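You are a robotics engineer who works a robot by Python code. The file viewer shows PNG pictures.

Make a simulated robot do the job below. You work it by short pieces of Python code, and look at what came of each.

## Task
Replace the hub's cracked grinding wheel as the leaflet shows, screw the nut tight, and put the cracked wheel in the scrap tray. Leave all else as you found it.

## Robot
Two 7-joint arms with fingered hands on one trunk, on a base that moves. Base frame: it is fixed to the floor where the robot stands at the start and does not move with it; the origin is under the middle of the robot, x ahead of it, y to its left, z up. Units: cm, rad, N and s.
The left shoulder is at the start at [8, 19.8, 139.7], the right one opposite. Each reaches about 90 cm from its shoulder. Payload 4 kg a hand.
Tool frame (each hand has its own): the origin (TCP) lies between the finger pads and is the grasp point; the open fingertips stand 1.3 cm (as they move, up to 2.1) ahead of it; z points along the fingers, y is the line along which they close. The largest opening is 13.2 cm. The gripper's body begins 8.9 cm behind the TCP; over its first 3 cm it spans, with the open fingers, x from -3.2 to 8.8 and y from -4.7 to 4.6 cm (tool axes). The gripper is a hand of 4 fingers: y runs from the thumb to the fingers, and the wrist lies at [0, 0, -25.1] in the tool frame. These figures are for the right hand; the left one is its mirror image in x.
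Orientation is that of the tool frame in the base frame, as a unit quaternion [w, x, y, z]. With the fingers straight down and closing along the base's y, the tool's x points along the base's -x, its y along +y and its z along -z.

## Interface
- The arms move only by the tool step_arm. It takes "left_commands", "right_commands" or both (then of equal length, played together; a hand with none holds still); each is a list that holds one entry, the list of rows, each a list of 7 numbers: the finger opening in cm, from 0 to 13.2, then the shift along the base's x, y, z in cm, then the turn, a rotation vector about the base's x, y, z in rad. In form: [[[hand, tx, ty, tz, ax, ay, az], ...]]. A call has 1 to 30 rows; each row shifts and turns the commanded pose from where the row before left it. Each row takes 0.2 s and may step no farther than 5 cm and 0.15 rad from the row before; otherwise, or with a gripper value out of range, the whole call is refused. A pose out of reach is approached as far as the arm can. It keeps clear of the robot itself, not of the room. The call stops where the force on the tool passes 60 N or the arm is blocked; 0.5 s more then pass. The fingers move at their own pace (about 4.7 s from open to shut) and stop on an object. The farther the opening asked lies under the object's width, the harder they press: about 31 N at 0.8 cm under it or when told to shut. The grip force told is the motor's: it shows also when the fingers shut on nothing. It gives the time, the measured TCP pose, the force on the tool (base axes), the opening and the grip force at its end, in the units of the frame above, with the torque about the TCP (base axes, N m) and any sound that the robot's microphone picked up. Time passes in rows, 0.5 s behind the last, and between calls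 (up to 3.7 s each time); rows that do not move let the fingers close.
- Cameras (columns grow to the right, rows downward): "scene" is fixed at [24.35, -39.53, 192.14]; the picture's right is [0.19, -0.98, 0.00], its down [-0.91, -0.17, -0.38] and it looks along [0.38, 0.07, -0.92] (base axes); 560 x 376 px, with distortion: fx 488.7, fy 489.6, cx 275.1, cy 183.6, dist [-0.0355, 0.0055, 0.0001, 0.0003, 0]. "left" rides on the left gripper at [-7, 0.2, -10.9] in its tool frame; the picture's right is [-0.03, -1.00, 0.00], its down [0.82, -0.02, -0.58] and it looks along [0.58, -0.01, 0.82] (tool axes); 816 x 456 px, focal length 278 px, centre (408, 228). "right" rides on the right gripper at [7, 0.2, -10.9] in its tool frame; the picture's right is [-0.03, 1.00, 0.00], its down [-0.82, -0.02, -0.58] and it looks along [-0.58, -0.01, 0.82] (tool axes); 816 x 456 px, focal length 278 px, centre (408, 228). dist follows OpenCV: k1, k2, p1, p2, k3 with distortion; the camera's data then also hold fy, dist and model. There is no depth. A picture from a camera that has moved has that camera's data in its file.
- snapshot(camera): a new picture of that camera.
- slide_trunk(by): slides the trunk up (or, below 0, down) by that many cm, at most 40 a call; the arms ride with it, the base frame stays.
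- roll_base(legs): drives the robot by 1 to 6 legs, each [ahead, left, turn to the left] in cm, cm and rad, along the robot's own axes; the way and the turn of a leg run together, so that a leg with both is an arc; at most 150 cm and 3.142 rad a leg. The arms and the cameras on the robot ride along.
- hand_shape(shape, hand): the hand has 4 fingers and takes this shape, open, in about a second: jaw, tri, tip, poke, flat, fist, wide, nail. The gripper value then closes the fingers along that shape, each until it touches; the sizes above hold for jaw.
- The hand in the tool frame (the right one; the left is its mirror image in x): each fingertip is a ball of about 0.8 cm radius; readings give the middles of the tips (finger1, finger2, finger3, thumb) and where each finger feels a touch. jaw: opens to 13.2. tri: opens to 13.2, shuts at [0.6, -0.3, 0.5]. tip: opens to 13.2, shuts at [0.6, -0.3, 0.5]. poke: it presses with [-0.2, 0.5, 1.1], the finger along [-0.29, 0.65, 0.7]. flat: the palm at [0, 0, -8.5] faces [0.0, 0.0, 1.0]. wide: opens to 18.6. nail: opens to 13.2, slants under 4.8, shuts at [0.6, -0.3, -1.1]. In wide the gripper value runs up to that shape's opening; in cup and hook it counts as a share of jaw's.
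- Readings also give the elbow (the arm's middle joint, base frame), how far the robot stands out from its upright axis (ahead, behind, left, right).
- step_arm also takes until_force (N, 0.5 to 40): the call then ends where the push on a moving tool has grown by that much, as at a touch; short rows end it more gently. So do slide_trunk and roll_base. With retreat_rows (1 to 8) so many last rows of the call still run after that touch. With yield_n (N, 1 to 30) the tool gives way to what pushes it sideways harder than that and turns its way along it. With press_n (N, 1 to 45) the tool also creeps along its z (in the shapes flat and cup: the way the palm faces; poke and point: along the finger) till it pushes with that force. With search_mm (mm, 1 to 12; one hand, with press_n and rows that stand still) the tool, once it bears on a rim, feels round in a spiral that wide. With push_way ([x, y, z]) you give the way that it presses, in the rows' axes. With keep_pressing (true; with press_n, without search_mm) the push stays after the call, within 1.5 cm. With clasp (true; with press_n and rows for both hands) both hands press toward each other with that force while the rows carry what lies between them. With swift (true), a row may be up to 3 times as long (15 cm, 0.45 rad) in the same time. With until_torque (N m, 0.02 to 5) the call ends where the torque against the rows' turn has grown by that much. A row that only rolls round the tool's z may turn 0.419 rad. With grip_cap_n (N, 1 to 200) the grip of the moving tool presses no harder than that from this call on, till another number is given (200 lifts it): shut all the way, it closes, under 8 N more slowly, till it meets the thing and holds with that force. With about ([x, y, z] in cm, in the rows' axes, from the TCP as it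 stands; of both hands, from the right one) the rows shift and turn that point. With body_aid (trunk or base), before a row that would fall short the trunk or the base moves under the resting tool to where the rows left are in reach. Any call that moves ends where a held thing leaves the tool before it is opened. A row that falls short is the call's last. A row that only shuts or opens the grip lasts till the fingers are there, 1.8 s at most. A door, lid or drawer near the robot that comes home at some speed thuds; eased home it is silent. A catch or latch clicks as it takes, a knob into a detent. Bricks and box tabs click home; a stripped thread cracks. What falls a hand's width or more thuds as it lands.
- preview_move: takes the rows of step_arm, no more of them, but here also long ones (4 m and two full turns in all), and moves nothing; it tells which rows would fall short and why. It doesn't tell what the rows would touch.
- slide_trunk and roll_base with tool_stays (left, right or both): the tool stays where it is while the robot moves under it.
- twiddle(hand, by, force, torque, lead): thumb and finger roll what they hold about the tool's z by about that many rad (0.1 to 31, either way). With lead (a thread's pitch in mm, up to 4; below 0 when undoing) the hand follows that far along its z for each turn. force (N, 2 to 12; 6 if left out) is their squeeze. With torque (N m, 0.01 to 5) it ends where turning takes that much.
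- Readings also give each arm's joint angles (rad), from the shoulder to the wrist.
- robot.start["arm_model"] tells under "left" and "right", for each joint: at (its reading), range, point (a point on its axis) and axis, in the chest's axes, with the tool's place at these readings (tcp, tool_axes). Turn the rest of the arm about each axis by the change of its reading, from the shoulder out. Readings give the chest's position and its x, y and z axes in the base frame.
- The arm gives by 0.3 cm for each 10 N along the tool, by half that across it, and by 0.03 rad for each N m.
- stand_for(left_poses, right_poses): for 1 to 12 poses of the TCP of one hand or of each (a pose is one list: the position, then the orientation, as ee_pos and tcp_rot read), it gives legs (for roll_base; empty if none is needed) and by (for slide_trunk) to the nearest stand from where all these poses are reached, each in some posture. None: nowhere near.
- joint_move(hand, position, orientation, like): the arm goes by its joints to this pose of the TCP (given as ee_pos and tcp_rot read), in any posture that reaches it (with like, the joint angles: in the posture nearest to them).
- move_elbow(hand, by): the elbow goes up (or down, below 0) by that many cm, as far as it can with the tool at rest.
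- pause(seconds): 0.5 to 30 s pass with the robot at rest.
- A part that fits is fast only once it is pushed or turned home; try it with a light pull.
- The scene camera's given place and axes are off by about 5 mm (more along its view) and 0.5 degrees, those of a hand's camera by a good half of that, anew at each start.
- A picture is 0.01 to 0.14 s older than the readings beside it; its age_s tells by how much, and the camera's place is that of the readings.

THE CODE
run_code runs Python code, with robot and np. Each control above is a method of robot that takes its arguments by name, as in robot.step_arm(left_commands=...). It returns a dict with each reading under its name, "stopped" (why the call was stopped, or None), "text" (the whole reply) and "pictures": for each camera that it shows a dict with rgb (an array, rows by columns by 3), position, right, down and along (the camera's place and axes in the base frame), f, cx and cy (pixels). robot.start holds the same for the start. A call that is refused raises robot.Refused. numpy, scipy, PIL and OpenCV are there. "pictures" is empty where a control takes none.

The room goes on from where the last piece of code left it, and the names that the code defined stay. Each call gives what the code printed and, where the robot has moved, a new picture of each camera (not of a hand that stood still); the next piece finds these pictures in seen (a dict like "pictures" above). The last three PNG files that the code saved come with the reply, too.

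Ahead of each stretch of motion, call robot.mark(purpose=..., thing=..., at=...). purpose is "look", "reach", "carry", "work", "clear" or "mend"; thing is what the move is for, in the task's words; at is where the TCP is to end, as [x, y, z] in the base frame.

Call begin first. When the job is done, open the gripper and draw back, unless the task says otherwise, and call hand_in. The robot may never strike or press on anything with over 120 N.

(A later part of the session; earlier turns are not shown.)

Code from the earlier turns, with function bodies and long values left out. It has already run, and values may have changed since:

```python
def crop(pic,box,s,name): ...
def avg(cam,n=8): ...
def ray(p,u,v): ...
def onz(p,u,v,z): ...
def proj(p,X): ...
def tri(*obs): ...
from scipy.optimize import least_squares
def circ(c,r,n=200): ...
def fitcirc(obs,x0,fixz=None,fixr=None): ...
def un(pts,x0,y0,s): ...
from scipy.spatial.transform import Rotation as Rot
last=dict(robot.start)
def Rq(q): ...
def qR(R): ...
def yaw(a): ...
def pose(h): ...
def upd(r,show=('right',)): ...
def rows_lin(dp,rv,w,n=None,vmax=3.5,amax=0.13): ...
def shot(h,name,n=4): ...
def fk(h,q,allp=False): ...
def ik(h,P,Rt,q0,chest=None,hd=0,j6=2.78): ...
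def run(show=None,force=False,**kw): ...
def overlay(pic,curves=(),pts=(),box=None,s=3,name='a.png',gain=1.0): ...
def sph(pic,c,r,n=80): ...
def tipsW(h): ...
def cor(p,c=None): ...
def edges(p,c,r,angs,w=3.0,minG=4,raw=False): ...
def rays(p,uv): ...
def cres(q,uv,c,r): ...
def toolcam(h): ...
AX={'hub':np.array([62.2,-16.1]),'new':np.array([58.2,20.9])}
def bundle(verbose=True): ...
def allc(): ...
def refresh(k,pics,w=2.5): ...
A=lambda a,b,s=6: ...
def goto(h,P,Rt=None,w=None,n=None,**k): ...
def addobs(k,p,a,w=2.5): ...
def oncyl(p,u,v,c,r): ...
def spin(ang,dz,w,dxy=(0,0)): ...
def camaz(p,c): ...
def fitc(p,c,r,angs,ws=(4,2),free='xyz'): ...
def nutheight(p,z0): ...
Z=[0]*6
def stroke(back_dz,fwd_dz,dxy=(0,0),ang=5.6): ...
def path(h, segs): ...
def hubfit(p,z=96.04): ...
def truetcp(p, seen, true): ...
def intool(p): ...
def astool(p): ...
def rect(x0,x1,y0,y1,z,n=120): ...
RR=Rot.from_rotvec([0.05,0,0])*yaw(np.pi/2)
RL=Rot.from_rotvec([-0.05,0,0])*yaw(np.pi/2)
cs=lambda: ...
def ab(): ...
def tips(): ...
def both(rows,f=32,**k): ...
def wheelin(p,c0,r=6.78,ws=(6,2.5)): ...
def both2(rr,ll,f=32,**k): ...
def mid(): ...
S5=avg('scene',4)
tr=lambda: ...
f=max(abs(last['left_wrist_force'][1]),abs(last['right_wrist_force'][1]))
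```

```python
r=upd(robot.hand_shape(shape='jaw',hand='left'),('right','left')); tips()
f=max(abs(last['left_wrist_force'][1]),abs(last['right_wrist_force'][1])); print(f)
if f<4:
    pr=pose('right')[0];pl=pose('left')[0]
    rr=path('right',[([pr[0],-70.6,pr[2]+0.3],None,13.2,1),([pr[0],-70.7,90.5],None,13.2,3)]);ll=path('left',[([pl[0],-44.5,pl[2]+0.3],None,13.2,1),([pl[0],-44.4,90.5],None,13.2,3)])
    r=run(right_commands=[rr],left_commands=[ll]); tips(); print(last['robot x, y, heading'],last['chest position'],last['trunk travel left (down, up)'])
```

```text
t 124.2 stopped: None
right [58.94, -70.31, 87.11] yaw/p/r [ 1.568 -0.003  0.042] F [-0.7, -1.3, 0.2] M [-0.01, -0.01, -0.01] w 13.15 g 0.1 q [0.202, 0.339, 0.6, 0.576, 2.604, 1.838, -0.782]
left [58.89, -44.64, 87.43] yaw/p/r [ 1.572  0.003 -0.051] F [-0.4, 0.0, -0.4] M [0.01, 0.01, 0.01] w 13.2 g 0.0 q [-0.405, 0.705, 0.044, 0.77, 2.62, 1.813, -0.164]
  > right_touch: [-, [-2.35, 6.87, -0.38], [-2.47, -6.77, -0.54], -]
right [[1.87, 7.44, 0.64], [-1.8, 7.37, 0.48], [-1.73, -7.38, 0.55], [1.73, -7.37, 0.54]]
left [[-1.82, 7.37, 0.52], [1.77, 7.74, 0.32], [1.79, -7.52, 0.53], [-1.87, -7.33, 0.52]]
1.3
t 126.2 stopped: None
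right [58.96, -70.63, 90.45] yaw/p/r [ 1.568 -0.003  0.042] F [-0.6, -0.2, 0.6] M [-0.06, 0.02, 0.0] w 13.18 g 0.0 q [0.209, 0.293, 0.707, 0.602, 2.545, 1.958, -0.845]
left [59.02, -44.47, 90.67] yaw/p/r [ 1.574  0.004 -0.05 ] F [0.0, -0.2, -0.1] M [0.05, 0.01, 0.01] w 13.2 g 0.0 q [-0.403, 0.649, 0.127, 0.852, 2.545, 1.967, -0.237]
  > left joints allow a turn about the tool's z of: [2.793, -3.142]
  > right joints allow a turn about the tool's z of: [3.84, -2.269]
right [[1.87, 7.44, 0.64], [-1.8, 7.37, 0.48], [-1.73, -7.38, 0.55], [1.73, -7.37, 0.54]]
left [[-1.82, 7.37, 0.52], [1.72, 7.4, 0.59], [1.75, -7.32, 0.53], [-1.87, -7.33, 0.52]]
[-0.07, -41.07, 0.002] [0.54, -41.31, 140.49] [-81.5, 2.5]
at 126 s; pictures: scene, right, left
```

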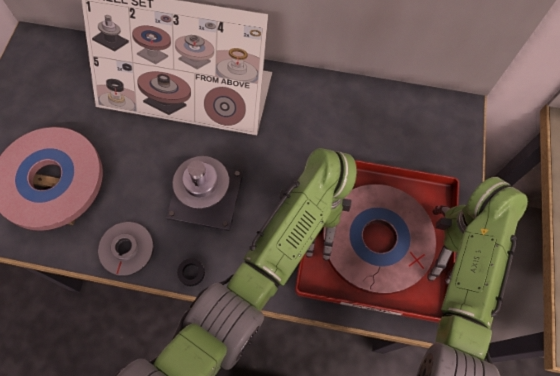

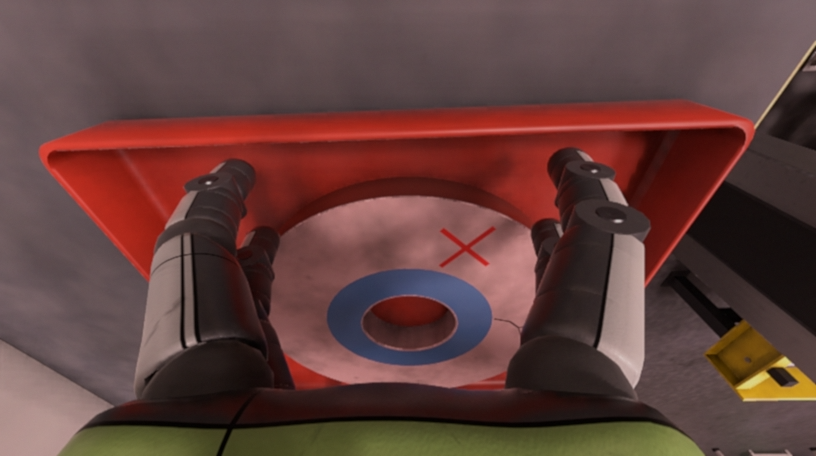

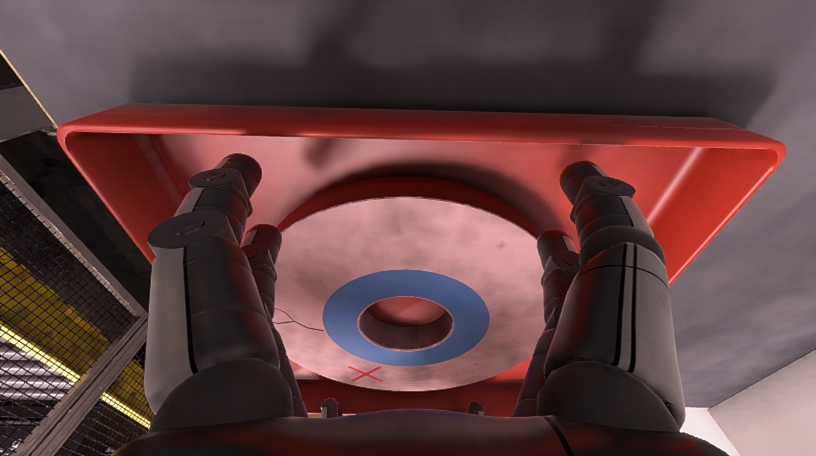

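```python
N=AX['new'].copy()
RR=Rot.from_rotvec([0.10,0,0])*yaw(np.pi/2); RL=Rot.from_rotvec([-0.10,0,0])*yaw(np.pi/2)
robot.mark(purpose='reach',thing='new wheel',at=[N[0],N[1]-13.3,89.4])
rr=path('right',[([58.5,-68,97],None,13.2,2),([58,-60,104],RR,13.2,3)]);ll=path('left',[([58.5,-41,97],None,13.2,2),([58,-32,104],RL,13.2,3)])
r=run(right_commands=[rr],left_commands=[ll])
r=upd(robot.roll_base(legs=[[0.5,41.4,0]]),('right','left')); print(last['robot x, y, heading'],last['chest position'])
rr=path('right',[([N[0],-6,104],None,13.2,4),([N[0],N[1]-15,98],None,13.2,4),([N[0],N[1]-14,93.5],RR,13.2,2)])
ll=path('left',[([N[0],22,104],None,13.2,4),([N[0],N[1]+13,98],None,13.2,4),([N[0],N[1]+14,93.5],RL,13.2,2)])
r=run(right_commands=[rr],left_commands=[ll])
L10=shot('left','L10'); R30=shot('right','R30')
for p_ in(L10,R30): wheelin(p_,[*N,90.3])
```

```text
t 128.4 stopped: None
right [57.87, -60.06, 104.12] yaw/p/r [1.576 0.    0.102] F [0.4, 0.0, -0.5] M [0.02, -0.01, 0.0] w 13.18 g 0.0 q [0.033, 0.148, 1.141, 0.63, 2.283, 2.477, -0.967]
left [57.84, -31.88, 104.04] yaw/p/r [ 1.572e+00  1.000e-03 -1.030e-01] F [-0.1, 0.0, 0.0] M [0.02, 0.04, 0.0] w 13.2 g 0.0 q [-0.159, 0.335, 0.651, 1.077, 2.025, 2.793, -1.019]
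  > left joints allow a turn about the tool's z of: [2.269, -4.014]
  > right joints allow a turn about the tool's z of: [4.189, -2.269]
t 131.3 stopped: None
right [58.49, -19.43, 104.11] yaw/p/r [ 1.571e+00 -1.000e-03  1.030e-01] F [0.0, 0.1, 0.0] M [0.04, 0.03, -0.03] w 13.18 g 0.1 q [0.033, 0.148, 1.141, 0.63, 2.281, 2.477, -0.967]
left [58.52, 8.62, 104.17] yaw/p/r [ 1.571  0.    -0.102] F [-1.0, -0.3, 0.7] M [0.01, 0.02, 0.01] w 13.2 g 0.1 q [-0.159, 0.335, 0.653, 1.077, 2.025, 2.793, -1.019]
[0.51, -0.58, -0.001] [0.89, -0.6, 139.96]
t 134.3 stopped: None
right [57.79, 6.33, 93.35] yaw/p/r [1.571e+00 1.000e-03 1.000e-01] F [-0.8, 0.2, -0.6] M [0.0, 0.01, 0.02] w 13.18 g 0.1 q [-0.45, 0.468, 0.522, 0.693, 2.567, 2.002, -0.208]
left [57.93, 34.07, 93.31] yaw/p/r [ 1.571e+00  1.000e-03 -1.030e-01] F [0.9, -0.1, -0.2] M [0.0, 0.0, -0.02] w 13.2 g 0.1 q [0.337, 0.414, 0.375, 1.004, 2.402, 2.302, -1.154]
  > left joints allow a turn about the tool's z of: [1.92, -4.189]
  > right joints allow a turn about the tool's z of: [3.142, -2.793]
left noise 1.515366758011705
right noise 4.4243998357637855
L10 wheel top centre [58.11 19.79 90.2 ] from TCP [  0.19 -14.24  -3.19] 0.4
R30 wheel top centre [57.8  19.97 90.07] from TCP [ 0.1  13.79 -3.24] 0.1
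at 134 s; pictures: scene, right, left
```

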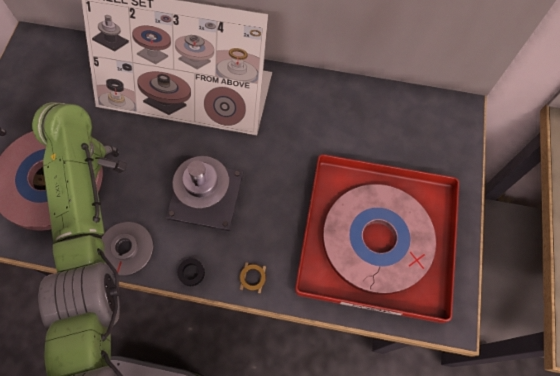

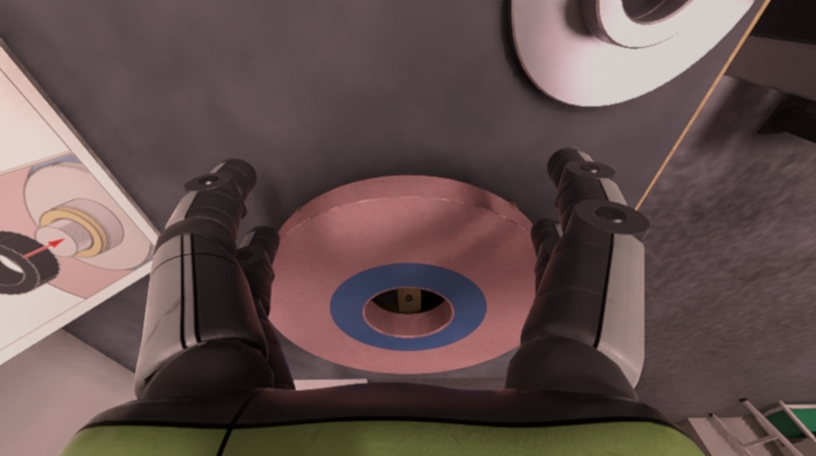

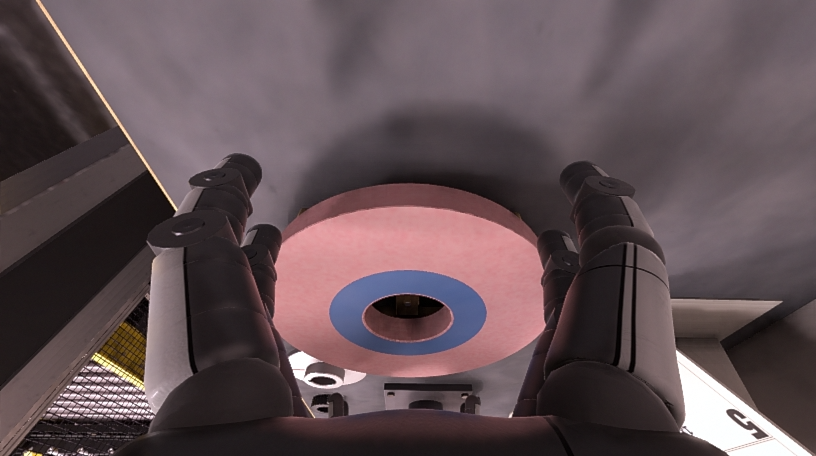

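```python
N=np.array([57.98,19.92])
rr=path('right',[([N[0],N[1]-13.6,90.8],RR,13.2,2),([N[0],N[1]-13.15,89.15],RR,13.2,2)])
ll=path('left',[([N[0],N[1]+13.6,90.8],RL,13.2,2),([N[0],N[1]+13.15,89.15],RL,13.2,2)])
r=run(right_commands=[rr],left_commands=[ll],until_force=8)
L11=shot('left','L11'); R31=shot('right','R31')
for p_ in(L11,R31): wheelin(p_,[*N,90.1])
```

```text
t 137.1 stopped: None
right [58.22, 6.57, 89.45] yaw/p/r [1.571e+00 1.000e-03 1.000e-01] F [-0.5, 0.3, -0.5] M [0.01, 0.0, 0.01] w 13.18 g 0.0 q [-0.454, 0.541, 0.382, 0.639, 2.653, 1.834, -0.133]
left [57.84, 32.97, 89.19] yaw/p/r [ 1.571  0.    -0.105] F [0.5, 0.0, -0.8] M [0.01, -0.01, -0.04] w 13.2 g 0.1 q [0.319, 0.438, 0.274, 0.974, 2.51, 2.126, -1.037]
  > left joints allow a turn about the tool's z of: [1.92, -4.014]
  > right joints allow a turn about the tool's z of: [3.142, -2.967]
left noise 3.598000382351061
right noise 4.158283675083546
L11 wheel top centre [57.95 19.81 90.23] from TCP [  0.1  -13.24   0.99] 0.63
R31 wheel top centre [57.97 20.01 90.14] from TCP [-0.15 13.45  0.83] 0.08
at 137 s; pictures: scene, right, left
```

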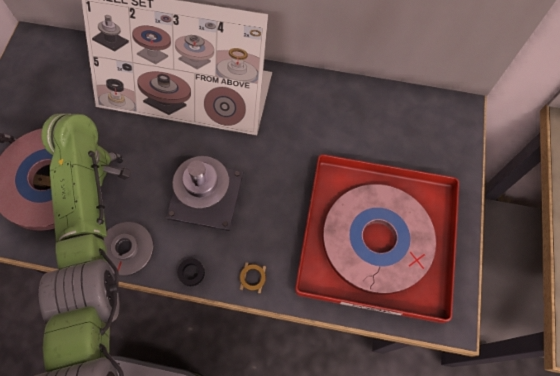

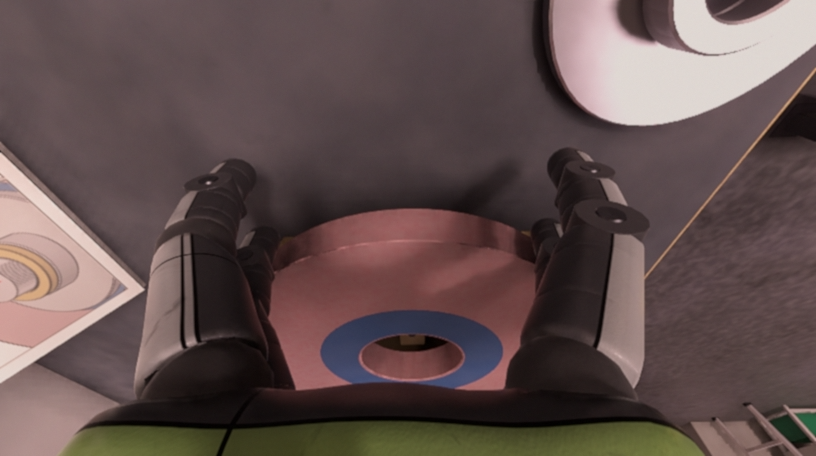

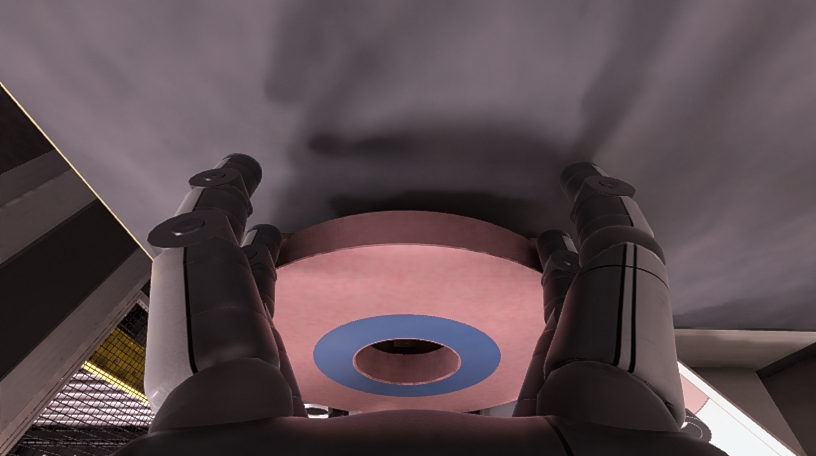

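```python
rr=[[13.2,-0.13,0.45,-0.12,0,0,0]]+[[13.2]+Z]*6
ll=[[13.2,0.1,-0.25,0.0,0,0,0]]+[[13.2]+Z]*6
r=run(right_commands=[rr],left_commands=[ll],clasp=True,press_n=33); tips()
L12=shot('left','L12'); R32=shot('right','R32')
for p_ in(L12,R32): wheelin(p_,[*N,90.1])
```

```text
t 139.0 stopped: None
right [58.26, 7.64, 89.02] yaw/p/r [ 1.578 -0.002  0.096] F [0.3, -32.7, 2.5] M [0.38, 0.02, 0.36] w 13.18 g 0.1 q [-0.471, 0.578, 0.346, 0.616, 2.665, 1.799, -0.105]
left [57.99, 32.47, 89.19] yaw/p/r [ 1.572 -0.    -0.088] F [0.2, 34.2, -5.1] M [-0.15, 0.04, -0.13] w 13.13 g 0.1 q [0.297, 0.419, 0.283, 0.995, 2.492, 2.128, -1.016]
  > left_mean force: [-0.18, 28.96, -3.84]
  > left_touch: [-, [2.26, 7.26, -0.47], [2.32, -7.2, -0.5], -]
  > right_mean force: [-0.41, -26.57, 2.23]
  > right_touch: [-, [-2.35, 7.32, -0.73], [-2.35, -7.2, -0.69], -]
  > left joints allow a turn about the tool's z of: [2.094, -4.014]
  > right joints allow a turn about the tool's z of: [2.967, -2.967]
right [[1.87, 7.44, 0.64], [-1.8, 7.88, 0.33], [-1.9, -7.61, 0.39], [1.73, -7.37, 0.54]]
left [[-1.82, 7.37, 0.52], [1.82, 7.78, 0.44], [1.8, -7.76, 0.41], [-1.87, -7.33, 0.52]]
left noise 5.371455884902742
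right noise 2.0558935670852563
L12 wheel top centre [58.01 19.9  90.09] from TCP [  0.06 -12.49   1.01] 0.38
R32 wheel top centre [57.95 20.01 90.21] from TCP [-0.18 12.36  1.18] 0.12
at 139 s; pictures: scene, right, left
```

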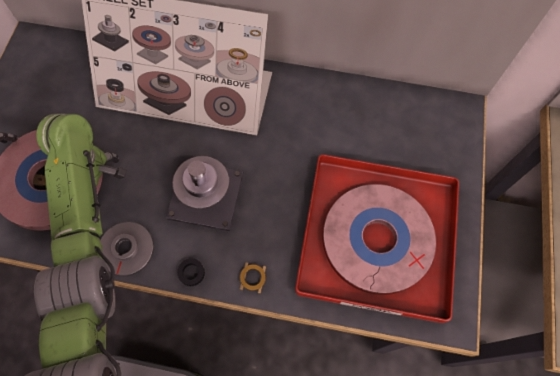

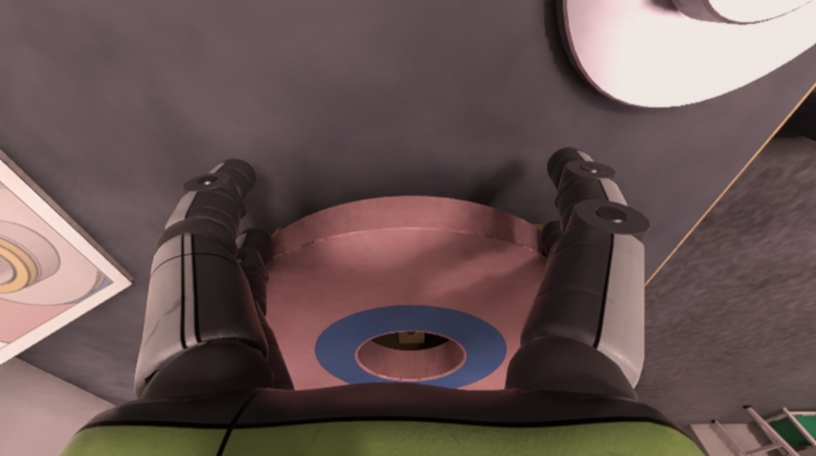

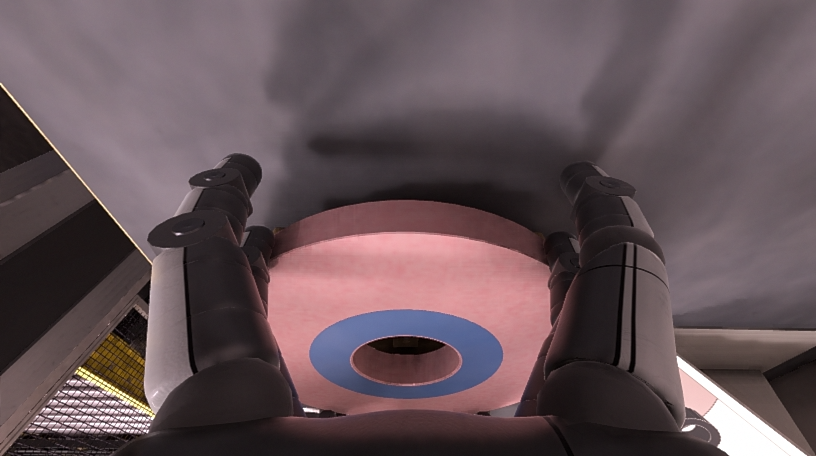

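```python
H=np.array([61.97,-16.55])
robot.mark(purpose='carry',thing='new wheel',at=[H[0],H[1]-12.5,95.1])
r=both2(rows_lin([0,0,1.5],[0,0,0],13.2,3)+rows_lin([0,0,2],[0,0,0],13.2,2),rows_lin([0,0,1.2],[0,0,0],13.2,3)+rows_lin([0,0,2],[0,0,0],13.2,2),34)
L13=shot('left','L13'); R33=shot('right','R33')
ws=[wheelin(p_,mid()+[0,0,1.0]) for p_ in(L13,R33)]
wt=last['left_wrist_force'][2]+last['right_wrist_force'][2]; dz=np.mean(ws,0)[2]-mid()[2]; print(wt,dz)
def mpath(segs):
    p=mid();rows=[]
    for P_,n in segs: rows+=rows_lin(np.array(P_)-p,[0,0,0],13.2,n);p=np.array(P_,float)
    return rows
if -28<wt<-19 and dz>0.7:
    r=both(mpath([([58.3,17,99],3),([59,11,103.5],3),([59.7,5,104.6],2),([61.6,-13,104.6],6),([*H,104.2],2)]),34)
    L14=shot('left','L14'); R34=shot('right','R34')
    ws=[wheelin(p_,mid()+[0,0,1.0]) for p_ in(L14,R34)]
```

```text
t 140.6 stopped: None
right [58.17, 7.44, 91.59] yaw/p/r [1.578 0.007 0.083] F [-0.4, -32.9, -12.3] M [0.06, -0.08, 0.32] w 13.18 g 0.1 q [-0.476, 0.529, 0.44, 0.653, 2.595, 1.925, -0.154]
left [58.02, 32.34, 91.75] yaw/p/r [ 1.572  0.006 -0.082] F [-0.3, 33.3, -11.5] M [0.02, 0.02, -0.22] w 13.19 g 0.1 q [0.293, 0.382, 0.365, 1.031, 2.407, 2.26, -1.087]
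  > left_touch: [-, [2.21, 7.11, -0.49], [2.28, -7.24, -0.44], -]
  > right_touch: [-, [-2.23, 7.08, -0.71], [-2.2, -7.22, -0.71], -]
  > left joints allow a turn about the tool's z of: [1.92, -4.014]
  > right joints allow a turn about the tool's z of: [3.142, -2.967]
right [[1.87, 7.44, 0.64], [-1.73, 7.69, 0.44], [-1.9, -7.61, 0.39], [1.73, -7.37, 0.54]]
left [[-1.82, 7.37, 0.52], [1.79, 7.67, 0.4], [1.78, -7.54, 0.42], [-1.87, -7.33, 0.52]]
left noise 2.1284117575669885
right noise 2.3798922937096667
L13 wheel top centre [58.18 19.69 92.51] from TCP [  0.07 -12.65   0.76] 0.41
R33 wheel top centre [57.9  19.8  92.68] from TCP [-0.1  12.31  1.13] 0.38
-23.8 0.924250515841905
t 144.4 stopped: None
right [61.91, -24.6, 105.16] yaw/p/r [1.572 0.    0.099] F [0.5, -0.1, 0.2] M [0.01, -0.02, -0.01] w 13.18 g 0.0 q [0.126, 0.37, 0.97, 0.557, 2.297, 2.449, -1.044]
left [61.8, -9.05, 104.98] yaw/p/r [ 1.572e+00  1.000e-03 -9.800e-02] F [-0.5, -0.4, -0.5] M [0.01, 0.0, -0.01] w 13.18 g 0.0 q [-0.456, 0.853, 0.175, 0.883, 2.342, 2.375, -0.405]
  > left joints allow a turn about the tool's z of: [2.618, -3.316]
  > right joints allow a turn about the tool's z of: [4.363, -2.094]
right [[1.87, 7.44, 0.64], [-1.78, 7.37, 0.5], [-1.82, -7.24, 0.65], [1.73, -7.37, 0.54]]
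left [[-1.82, 7.37, 0.52], [1.79, 7.42, 0.52], [1.81, -7.52, 0.5], [-1.87, -7.33, 0.52]]
left noise 2.0699667530950085
right noise 4.515058421625295
L14 wheel top centre [ 61.96 -16.92 105.87] from TCP [ 0.09 -7.81  0.71] 0.6
R34 wheel top centre [ 61.83 -16.88 106.33] from TCP [-0.07  7.63  1.02] 0.67
at 144 s; pictures: scene, right, left
```

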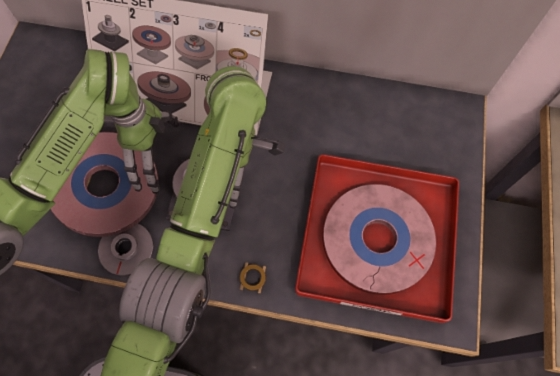

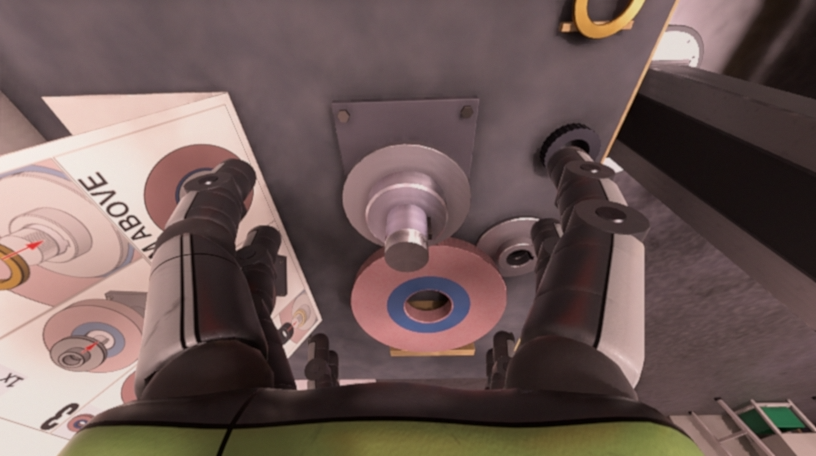

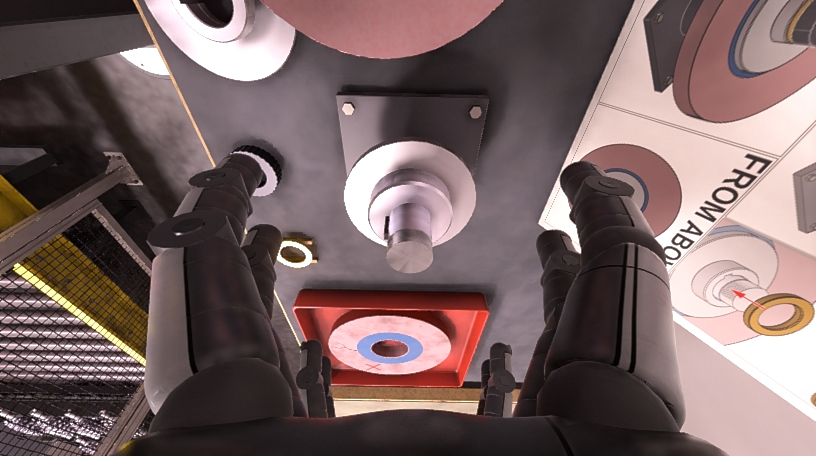

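```python
print(r['text'])
S6=avg('scene',6); crop(S6,(30,110,200,290),7,'a.png'); crop(R34,(330,200,560,380),6,'b.png'); crop(L14,(120,0,540,130),3.3,'c.png')
```

```text
time: 144.4
left_ee_pos: [61.8, -9.05, 104.98]
left_tcp_rot: [0.035, 0.707, -0.706, 0.034]
left_wrist_force: [-0.5, -0.4, -0.5]
left_moment: [0.01, 0.0, -0.01]
left_width: 13.18
left_grip_force: 0.0
left_shape: jaw
left_fingertips: [[-1.82, 7.37, 0.52], [1.79, 7.42, 0.52], [1.81, -7.52, 0.5], [-1.87, -7.33, 0.52]]
left_joint angles: [-0.456, 0.853, 0.175, 0.883, 2.342, 2.375, -0.405]
left_elbow: [34.64, 6.75, 123.68]
right_ee_pos: [61.91, -24.6, 105.16]
right_tcp_rot: [-0.035, 0.707, -0.706, -0.035]
right_wrist_force: [0.5, -0.1, 0.2]
right_moment: [0.01, -0.02, -0.01]
right_width: 13.18
right_grip_force: 0.0
right_shape: jaw
right_fingertips: [[1.87, 7.44, 0.64], [-1.78, 7.37, 0.5], [-1.82, -7.24, 0.65], [1.73, -7.37, 0.54]]
right_joint angles: [0.126, 0.37, 0.97, 0.557, 2.297, 2.449, -1.044]
right_elbow: [31.63, -22.86, 124.21]
left joints allow a turn about the tool's z of: [2.618, -3.316]
right joints allow a turn about the tool's z of: [4.363, -2.094]
trunk travel left (down, up): [-81.0, 3.0]
robot x, y, heading: [0.51, -0.55, -0.001]
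stands out: [69.7, 27.5, 28.7, 34.8]
chest position: [1.14, -0.37, 140.04]
chest axes: [[1.0, -0.0022, -0.0034], [0.0022, 1.0, 0.0012], [0.0034, -0.0012, 1.0]]
scene noise 0.6637729333964738
at 144 s; pictures: a.png, b.png, c.png
```

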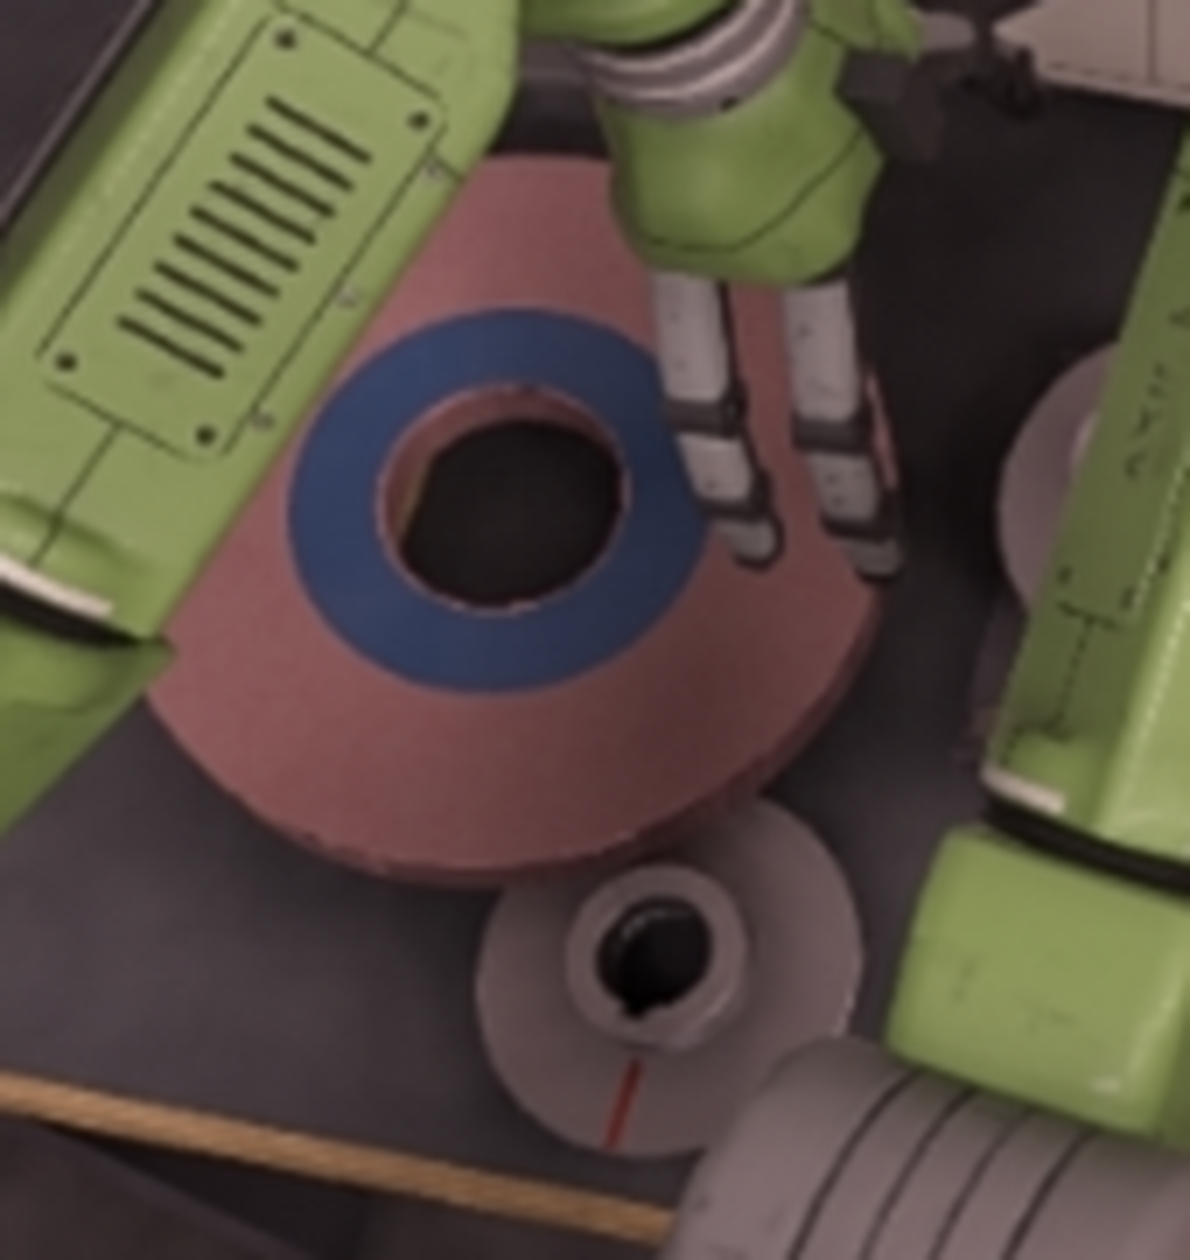

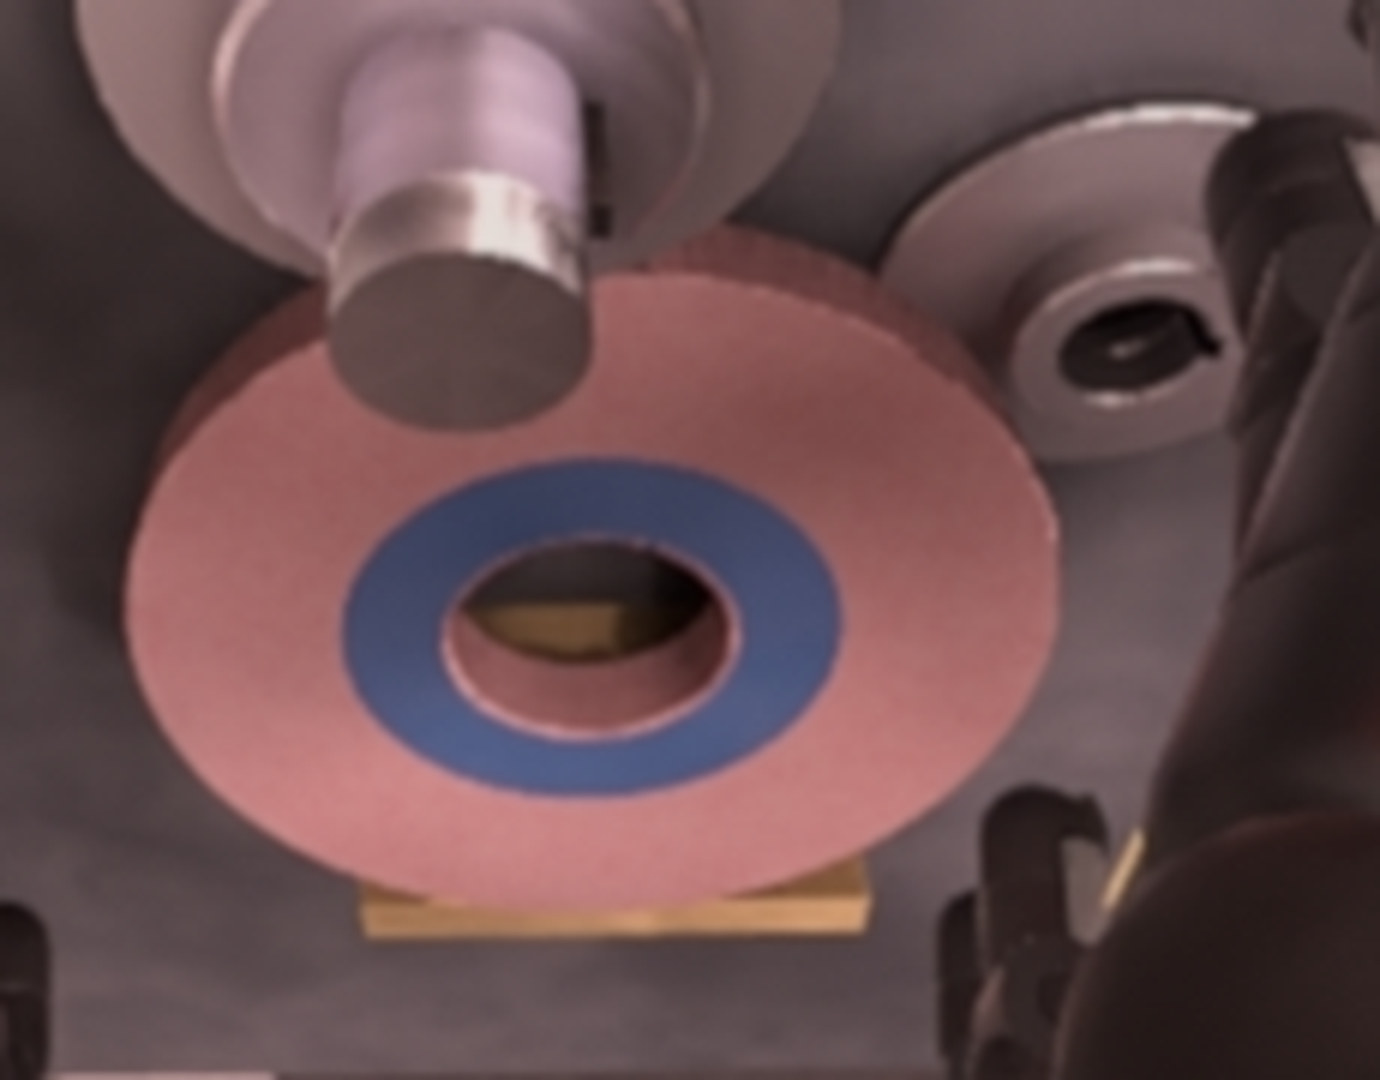

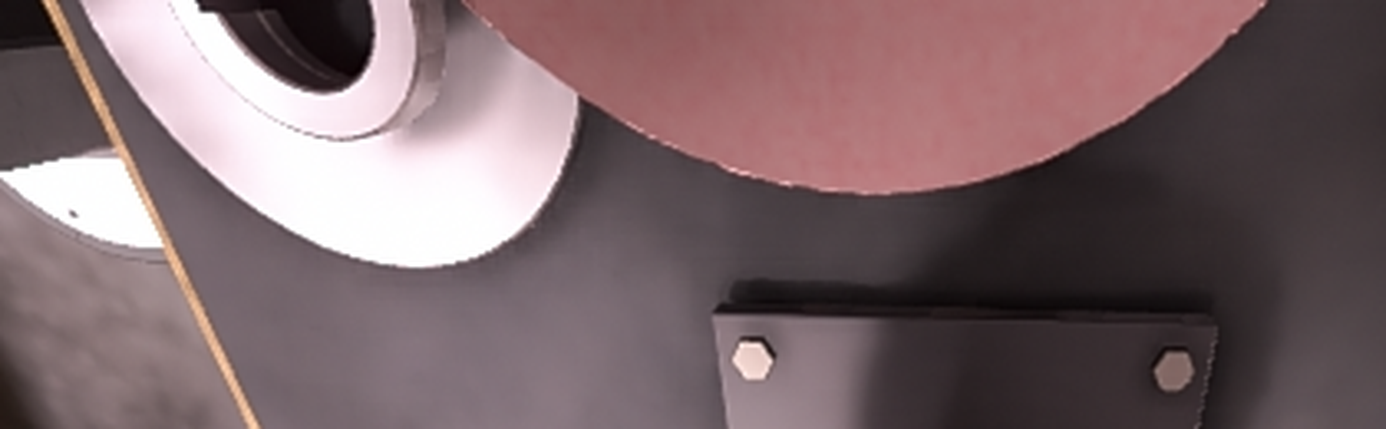

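```python
def tilted(p,c,Rm):
    # picture expressed in the frame of a tilted disc (already calibrated)
    q=cor(p); q=dict(q); q['position']=Rm.inv().apply(q['position']-c)
    for k in('right','down','along'): q[k]=Rm.inv().apply(q[k])
    return q
def fitdisc(obs,x0):
    def f(x):
        Rm=Rot.from_rotvec([x[3],x[4],0]); return np.concatenate([cres(tilted(p,x[:3],Rm),uv,np.array([0,0,z]),r_) for p,uv,z,r_ in obs if len(uv)])
    s=least_squares(f,x0,loss='soft_l1',f_scale=.5); return s.x,np.median(abs(s.fun))
obs=[(S6,un([(288,510),(500,308),(480,694),(350,368),(640,635),(360,655),(640,350)],30,110,7),.08,6.78),
(S6,un([(530,155),(150,700),(260,820),(450,872),(640,830),(800,705),(875,590)],30,110,7),0,12.5),
(R34,un([(342,630),(843,625),(600,458),(585,799),(420,510),(770,750)],330,200,6),.08,6.78),
(R34,un([(126,610),(1060,570),(660,272),(580,910),(900,340),(260,825),(940,790),(250,385)],330,200,6),0,12.5),
(L14,un([(465,3),(640,132),(880,194),(1100,135),(1262,3)],120,0,3.3),0,12.5)]
x,e=fitdisc(obs,[59,7,89.5,0.1,0]); print(x.round(3),e)
def dcirc(x,z,r_): return x[:3]+Rot.from_rotvec([x[3],x[4],0]).apply(circ([0,0,z],r_))
print('lowest',dcirc(x,-2.5,12.5)[dcirc(x,-2.5,12.5)[:,2].argmin()])
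print('flange before',fitc(S5,[46,-2,85.8],6.25,A(0,360),(3,2),'xy'),'now',fitc(S6,[46,-2,85.8],6.25,A(90,340),(3,2),'xy'))
overlay(cor(R34),[dcirc(x,0,12.5),dcirc(x,-2.5,12.5),dcirc(x,.08,6.78),circ([*H,100.6],1.75),circ([*H,95.8],3.7),circ([*H,93.5],6.25)],[],(320,130,560,380),5,'a.png')
WX=x
```

```text
[ 5.9171e+01  6.6920e+00  8.9798e+01  1.1900e-01 -7.0000e-03] 0.24692958991569663
lowest [58.30530515 -5.39039633 85.82753126]
flange before (array([45.96607279, -1.97156013, 85.8       ,  6.25      ]), 0.49, 60) now (array([46.05457894, -1.9627463 , 85.8       ,  6.25      ]), 0.29, 36)
at 144 s; pictures: a.png
```

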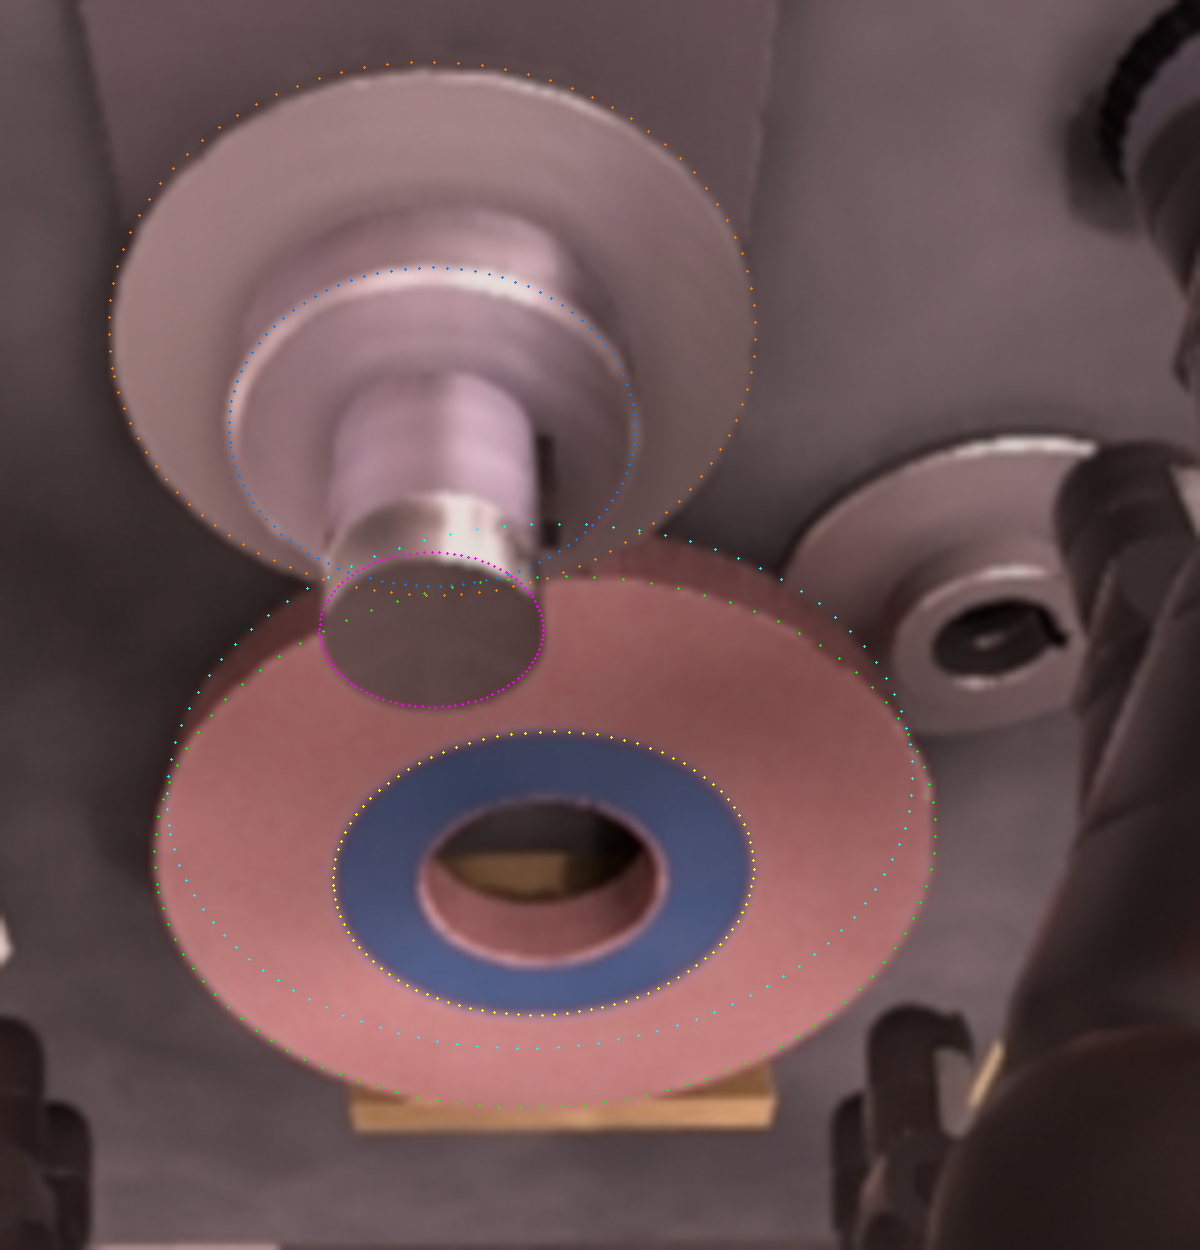

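```python
RR=Rot.from_rotvec([0.06,0,0])*yaw(-np.pi/2); RL=Rot.from_rotvec([-0.05,0,0])*yaw(np.pi/2)
robot.mark(purpose='mend',thing='new wheel',at=[59.2,-6.5,87.5])
rr=path('right',[([60.5,-29,104.5],Rot.from_rotvec([0.08,0,0])*yaw(0.1),13.2,10),([59.2,-30,103.6],RR,13.2,12)])
ll=path('left',[([60.5,-4.5,104.5],None,13.2,10),([59.2,-2.8,104],RL,13.2,12)])
r=run(right_commands=[rr],left_commands=[ll])
r=upd(robot.roll_base(legs=[[0,23.6,0]]),('right','left')); print(last['robot x, y, heading'],last['chest position'])
L15=shot('left','L15'); R35=shot('right','R35')
overlay(cor(L15),[dcirc(WX,0,12.5),dcirc(WX,-2.5,12.5),dcirc(WX,.08,6.78),circ([*H,100.6],1.75)],[],(250,100,570,420),4,'a.png')
```

```text
t 150.1 stopped: None
right [59.26, -29.48, 103.53] yaw/p/r [-1.571  0.006  0.065] F [0.3, -1.1, -0.1] M [-0.01, 0.04, 0.0] w 13.18 g 0.0 q [0.215, 0.443, 0.482, 1.126, 1.908, 2.869, 1.653]
left [59.23, -2.54, 103.99] yaw/p/r [ 1.574e+00  1.000e-03 -5.200e-02] F [0.1, -0.4, -0.3] M [-0.02, -0.02, -0.01] w 13.18 g 0.1 q [-0.386, 0.576, 0.396, 1.03, 2.121, 2.611, -0.663]
  > left joints allow a turn about the tool's z of: [2.618, -3.665]
  > right joints allow a turn about the tool's z of: [1.222, -5.061]
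t 152.4 stopped: None
right [59.21, -5.72, 103.69] yaw/p/r [-1.571  0.004  0.061] F [-0.4, -1.2, 0.0] M [0.02, 0.01, 0.0] w 13.18 g 0.0 q [0.215, 0.442, 0.483, 1.124, 1.908, 2.871, 1.651]
left [59.31, 21.64, 103.95] yaw/p/r [ 1.571  0.    -0.054] F [-0.3, -0.9, 0.5] M [-0.03, -0.03, -0.01] w 13.18 g 0.1 q [-0.386, 0.576, 0.396, 1.03, 2.121, 2.611, -0.663]
[0.64, 23.77, 0.004] [1.06, 23.7, 140.4]
left noise 3.583718306178938
right noise 1.6644487359136493
at 152 s; pictures: scene, right, left, a.png
```

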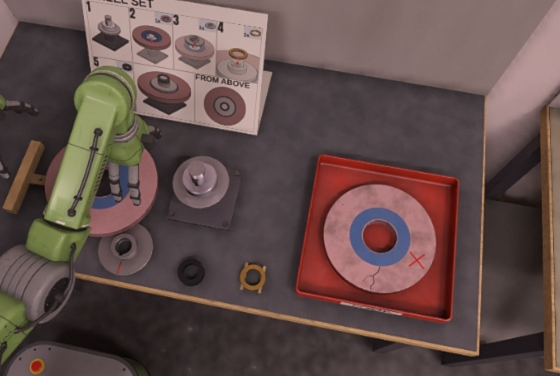

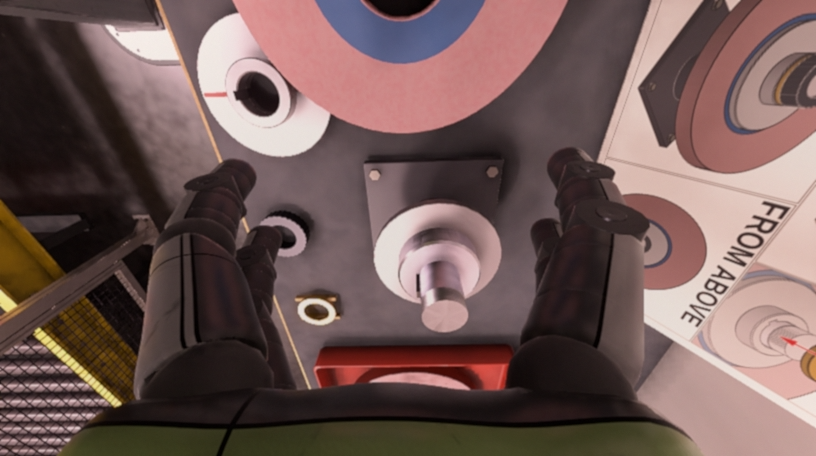

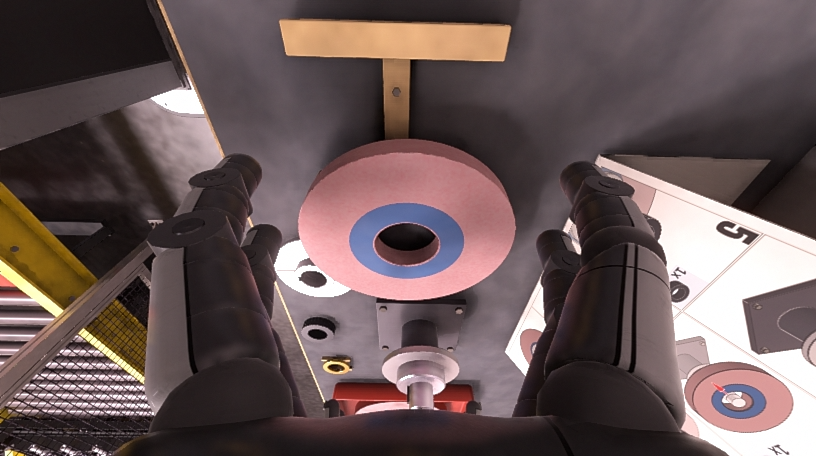

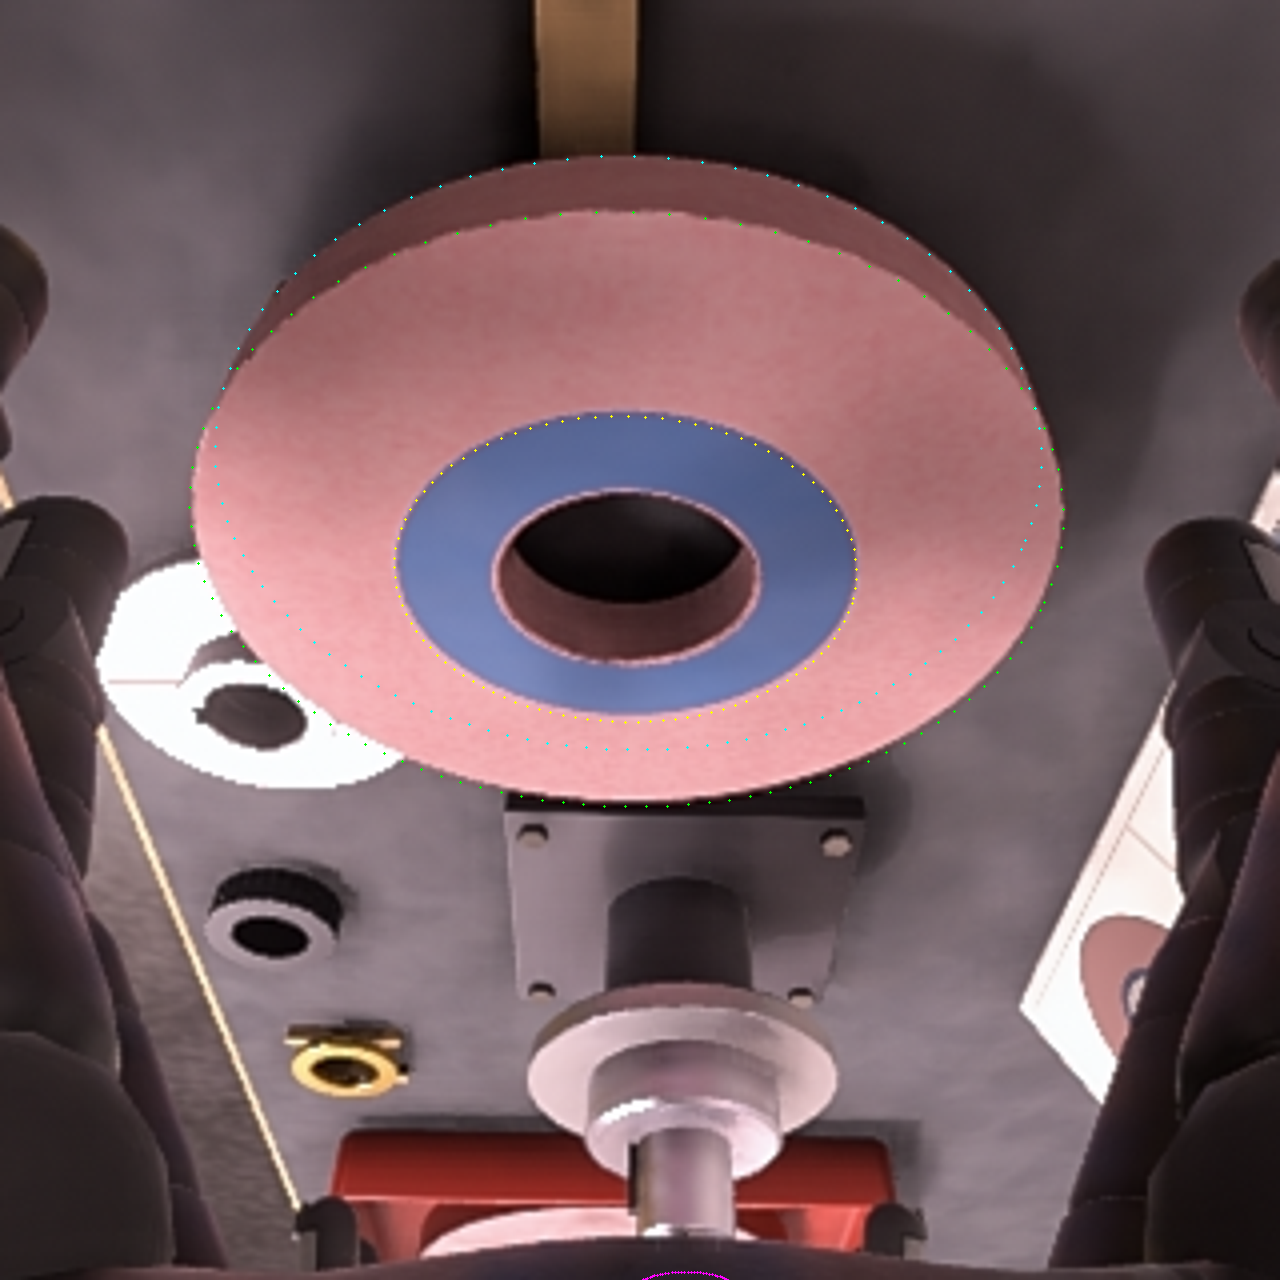

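```python
def refit(x,spec,ws=(4,2)):
    for w in ws:
        Rm=Rot.from_rotvec([x[3],x[4],0]); ob=[(p,edges(tilted(p,x[:3],Rm),[0,0,z],r_,a,w,raw=True),z,r_) for p,a,z,r_ in spec]
        x,e=fitdisc(ob,x)
    print(np.round(x,3).tolist(),round(e,2)); return x
WX=refit(WX,[(L15,A(150,390,4),0,12.5),(L15,A(50,130,4),-2.5,12.5),(L15,A(0,360),.08,6.78),(R35,A(215,340,3),0,12.5),(R35,A(220,320),.08,6.78),(R34,A(0,360),.08,6.78),(R34,A(-30,200),0,12.5),(S6,A(0,240),.08,6.78)])
print('plate',onz(cor(R35),364,163,86),onz(cor(R35),504,160,86))
print('hubflange',fitc(R35,[*H,93.5],6.25,A(-50,230),(4,2),'xyz'))
print('flange',fitc(R35,[46,-2,87.55],2.9,A(100,360),(4,2),'xy'))
overlay(cor(R35),[dcirc(WX,0,12.5),dcirc(WX,.08,6.78),circ([*H,93.5],6.25),circ([46,-2,87.55],2.9)],[],(180,0,580,340),3.3,'a.png')
```

```text
[59.197, 6.831, 89.69, 0.133, 0.001] 0.29
plate [54.48210015 -8.98730343 86.        ] [69.48872094 -9.0922195  86.        ]
hubflange (array([ 61.92512772, -16.60959205,  93.40323097,   6.25      ]), 0.1, 47)
flange (array([45.90615309, -1.90849343, 87.55      ,  2.9       ]), 0.34, 32)
at 152 s; pictures: a.png
```

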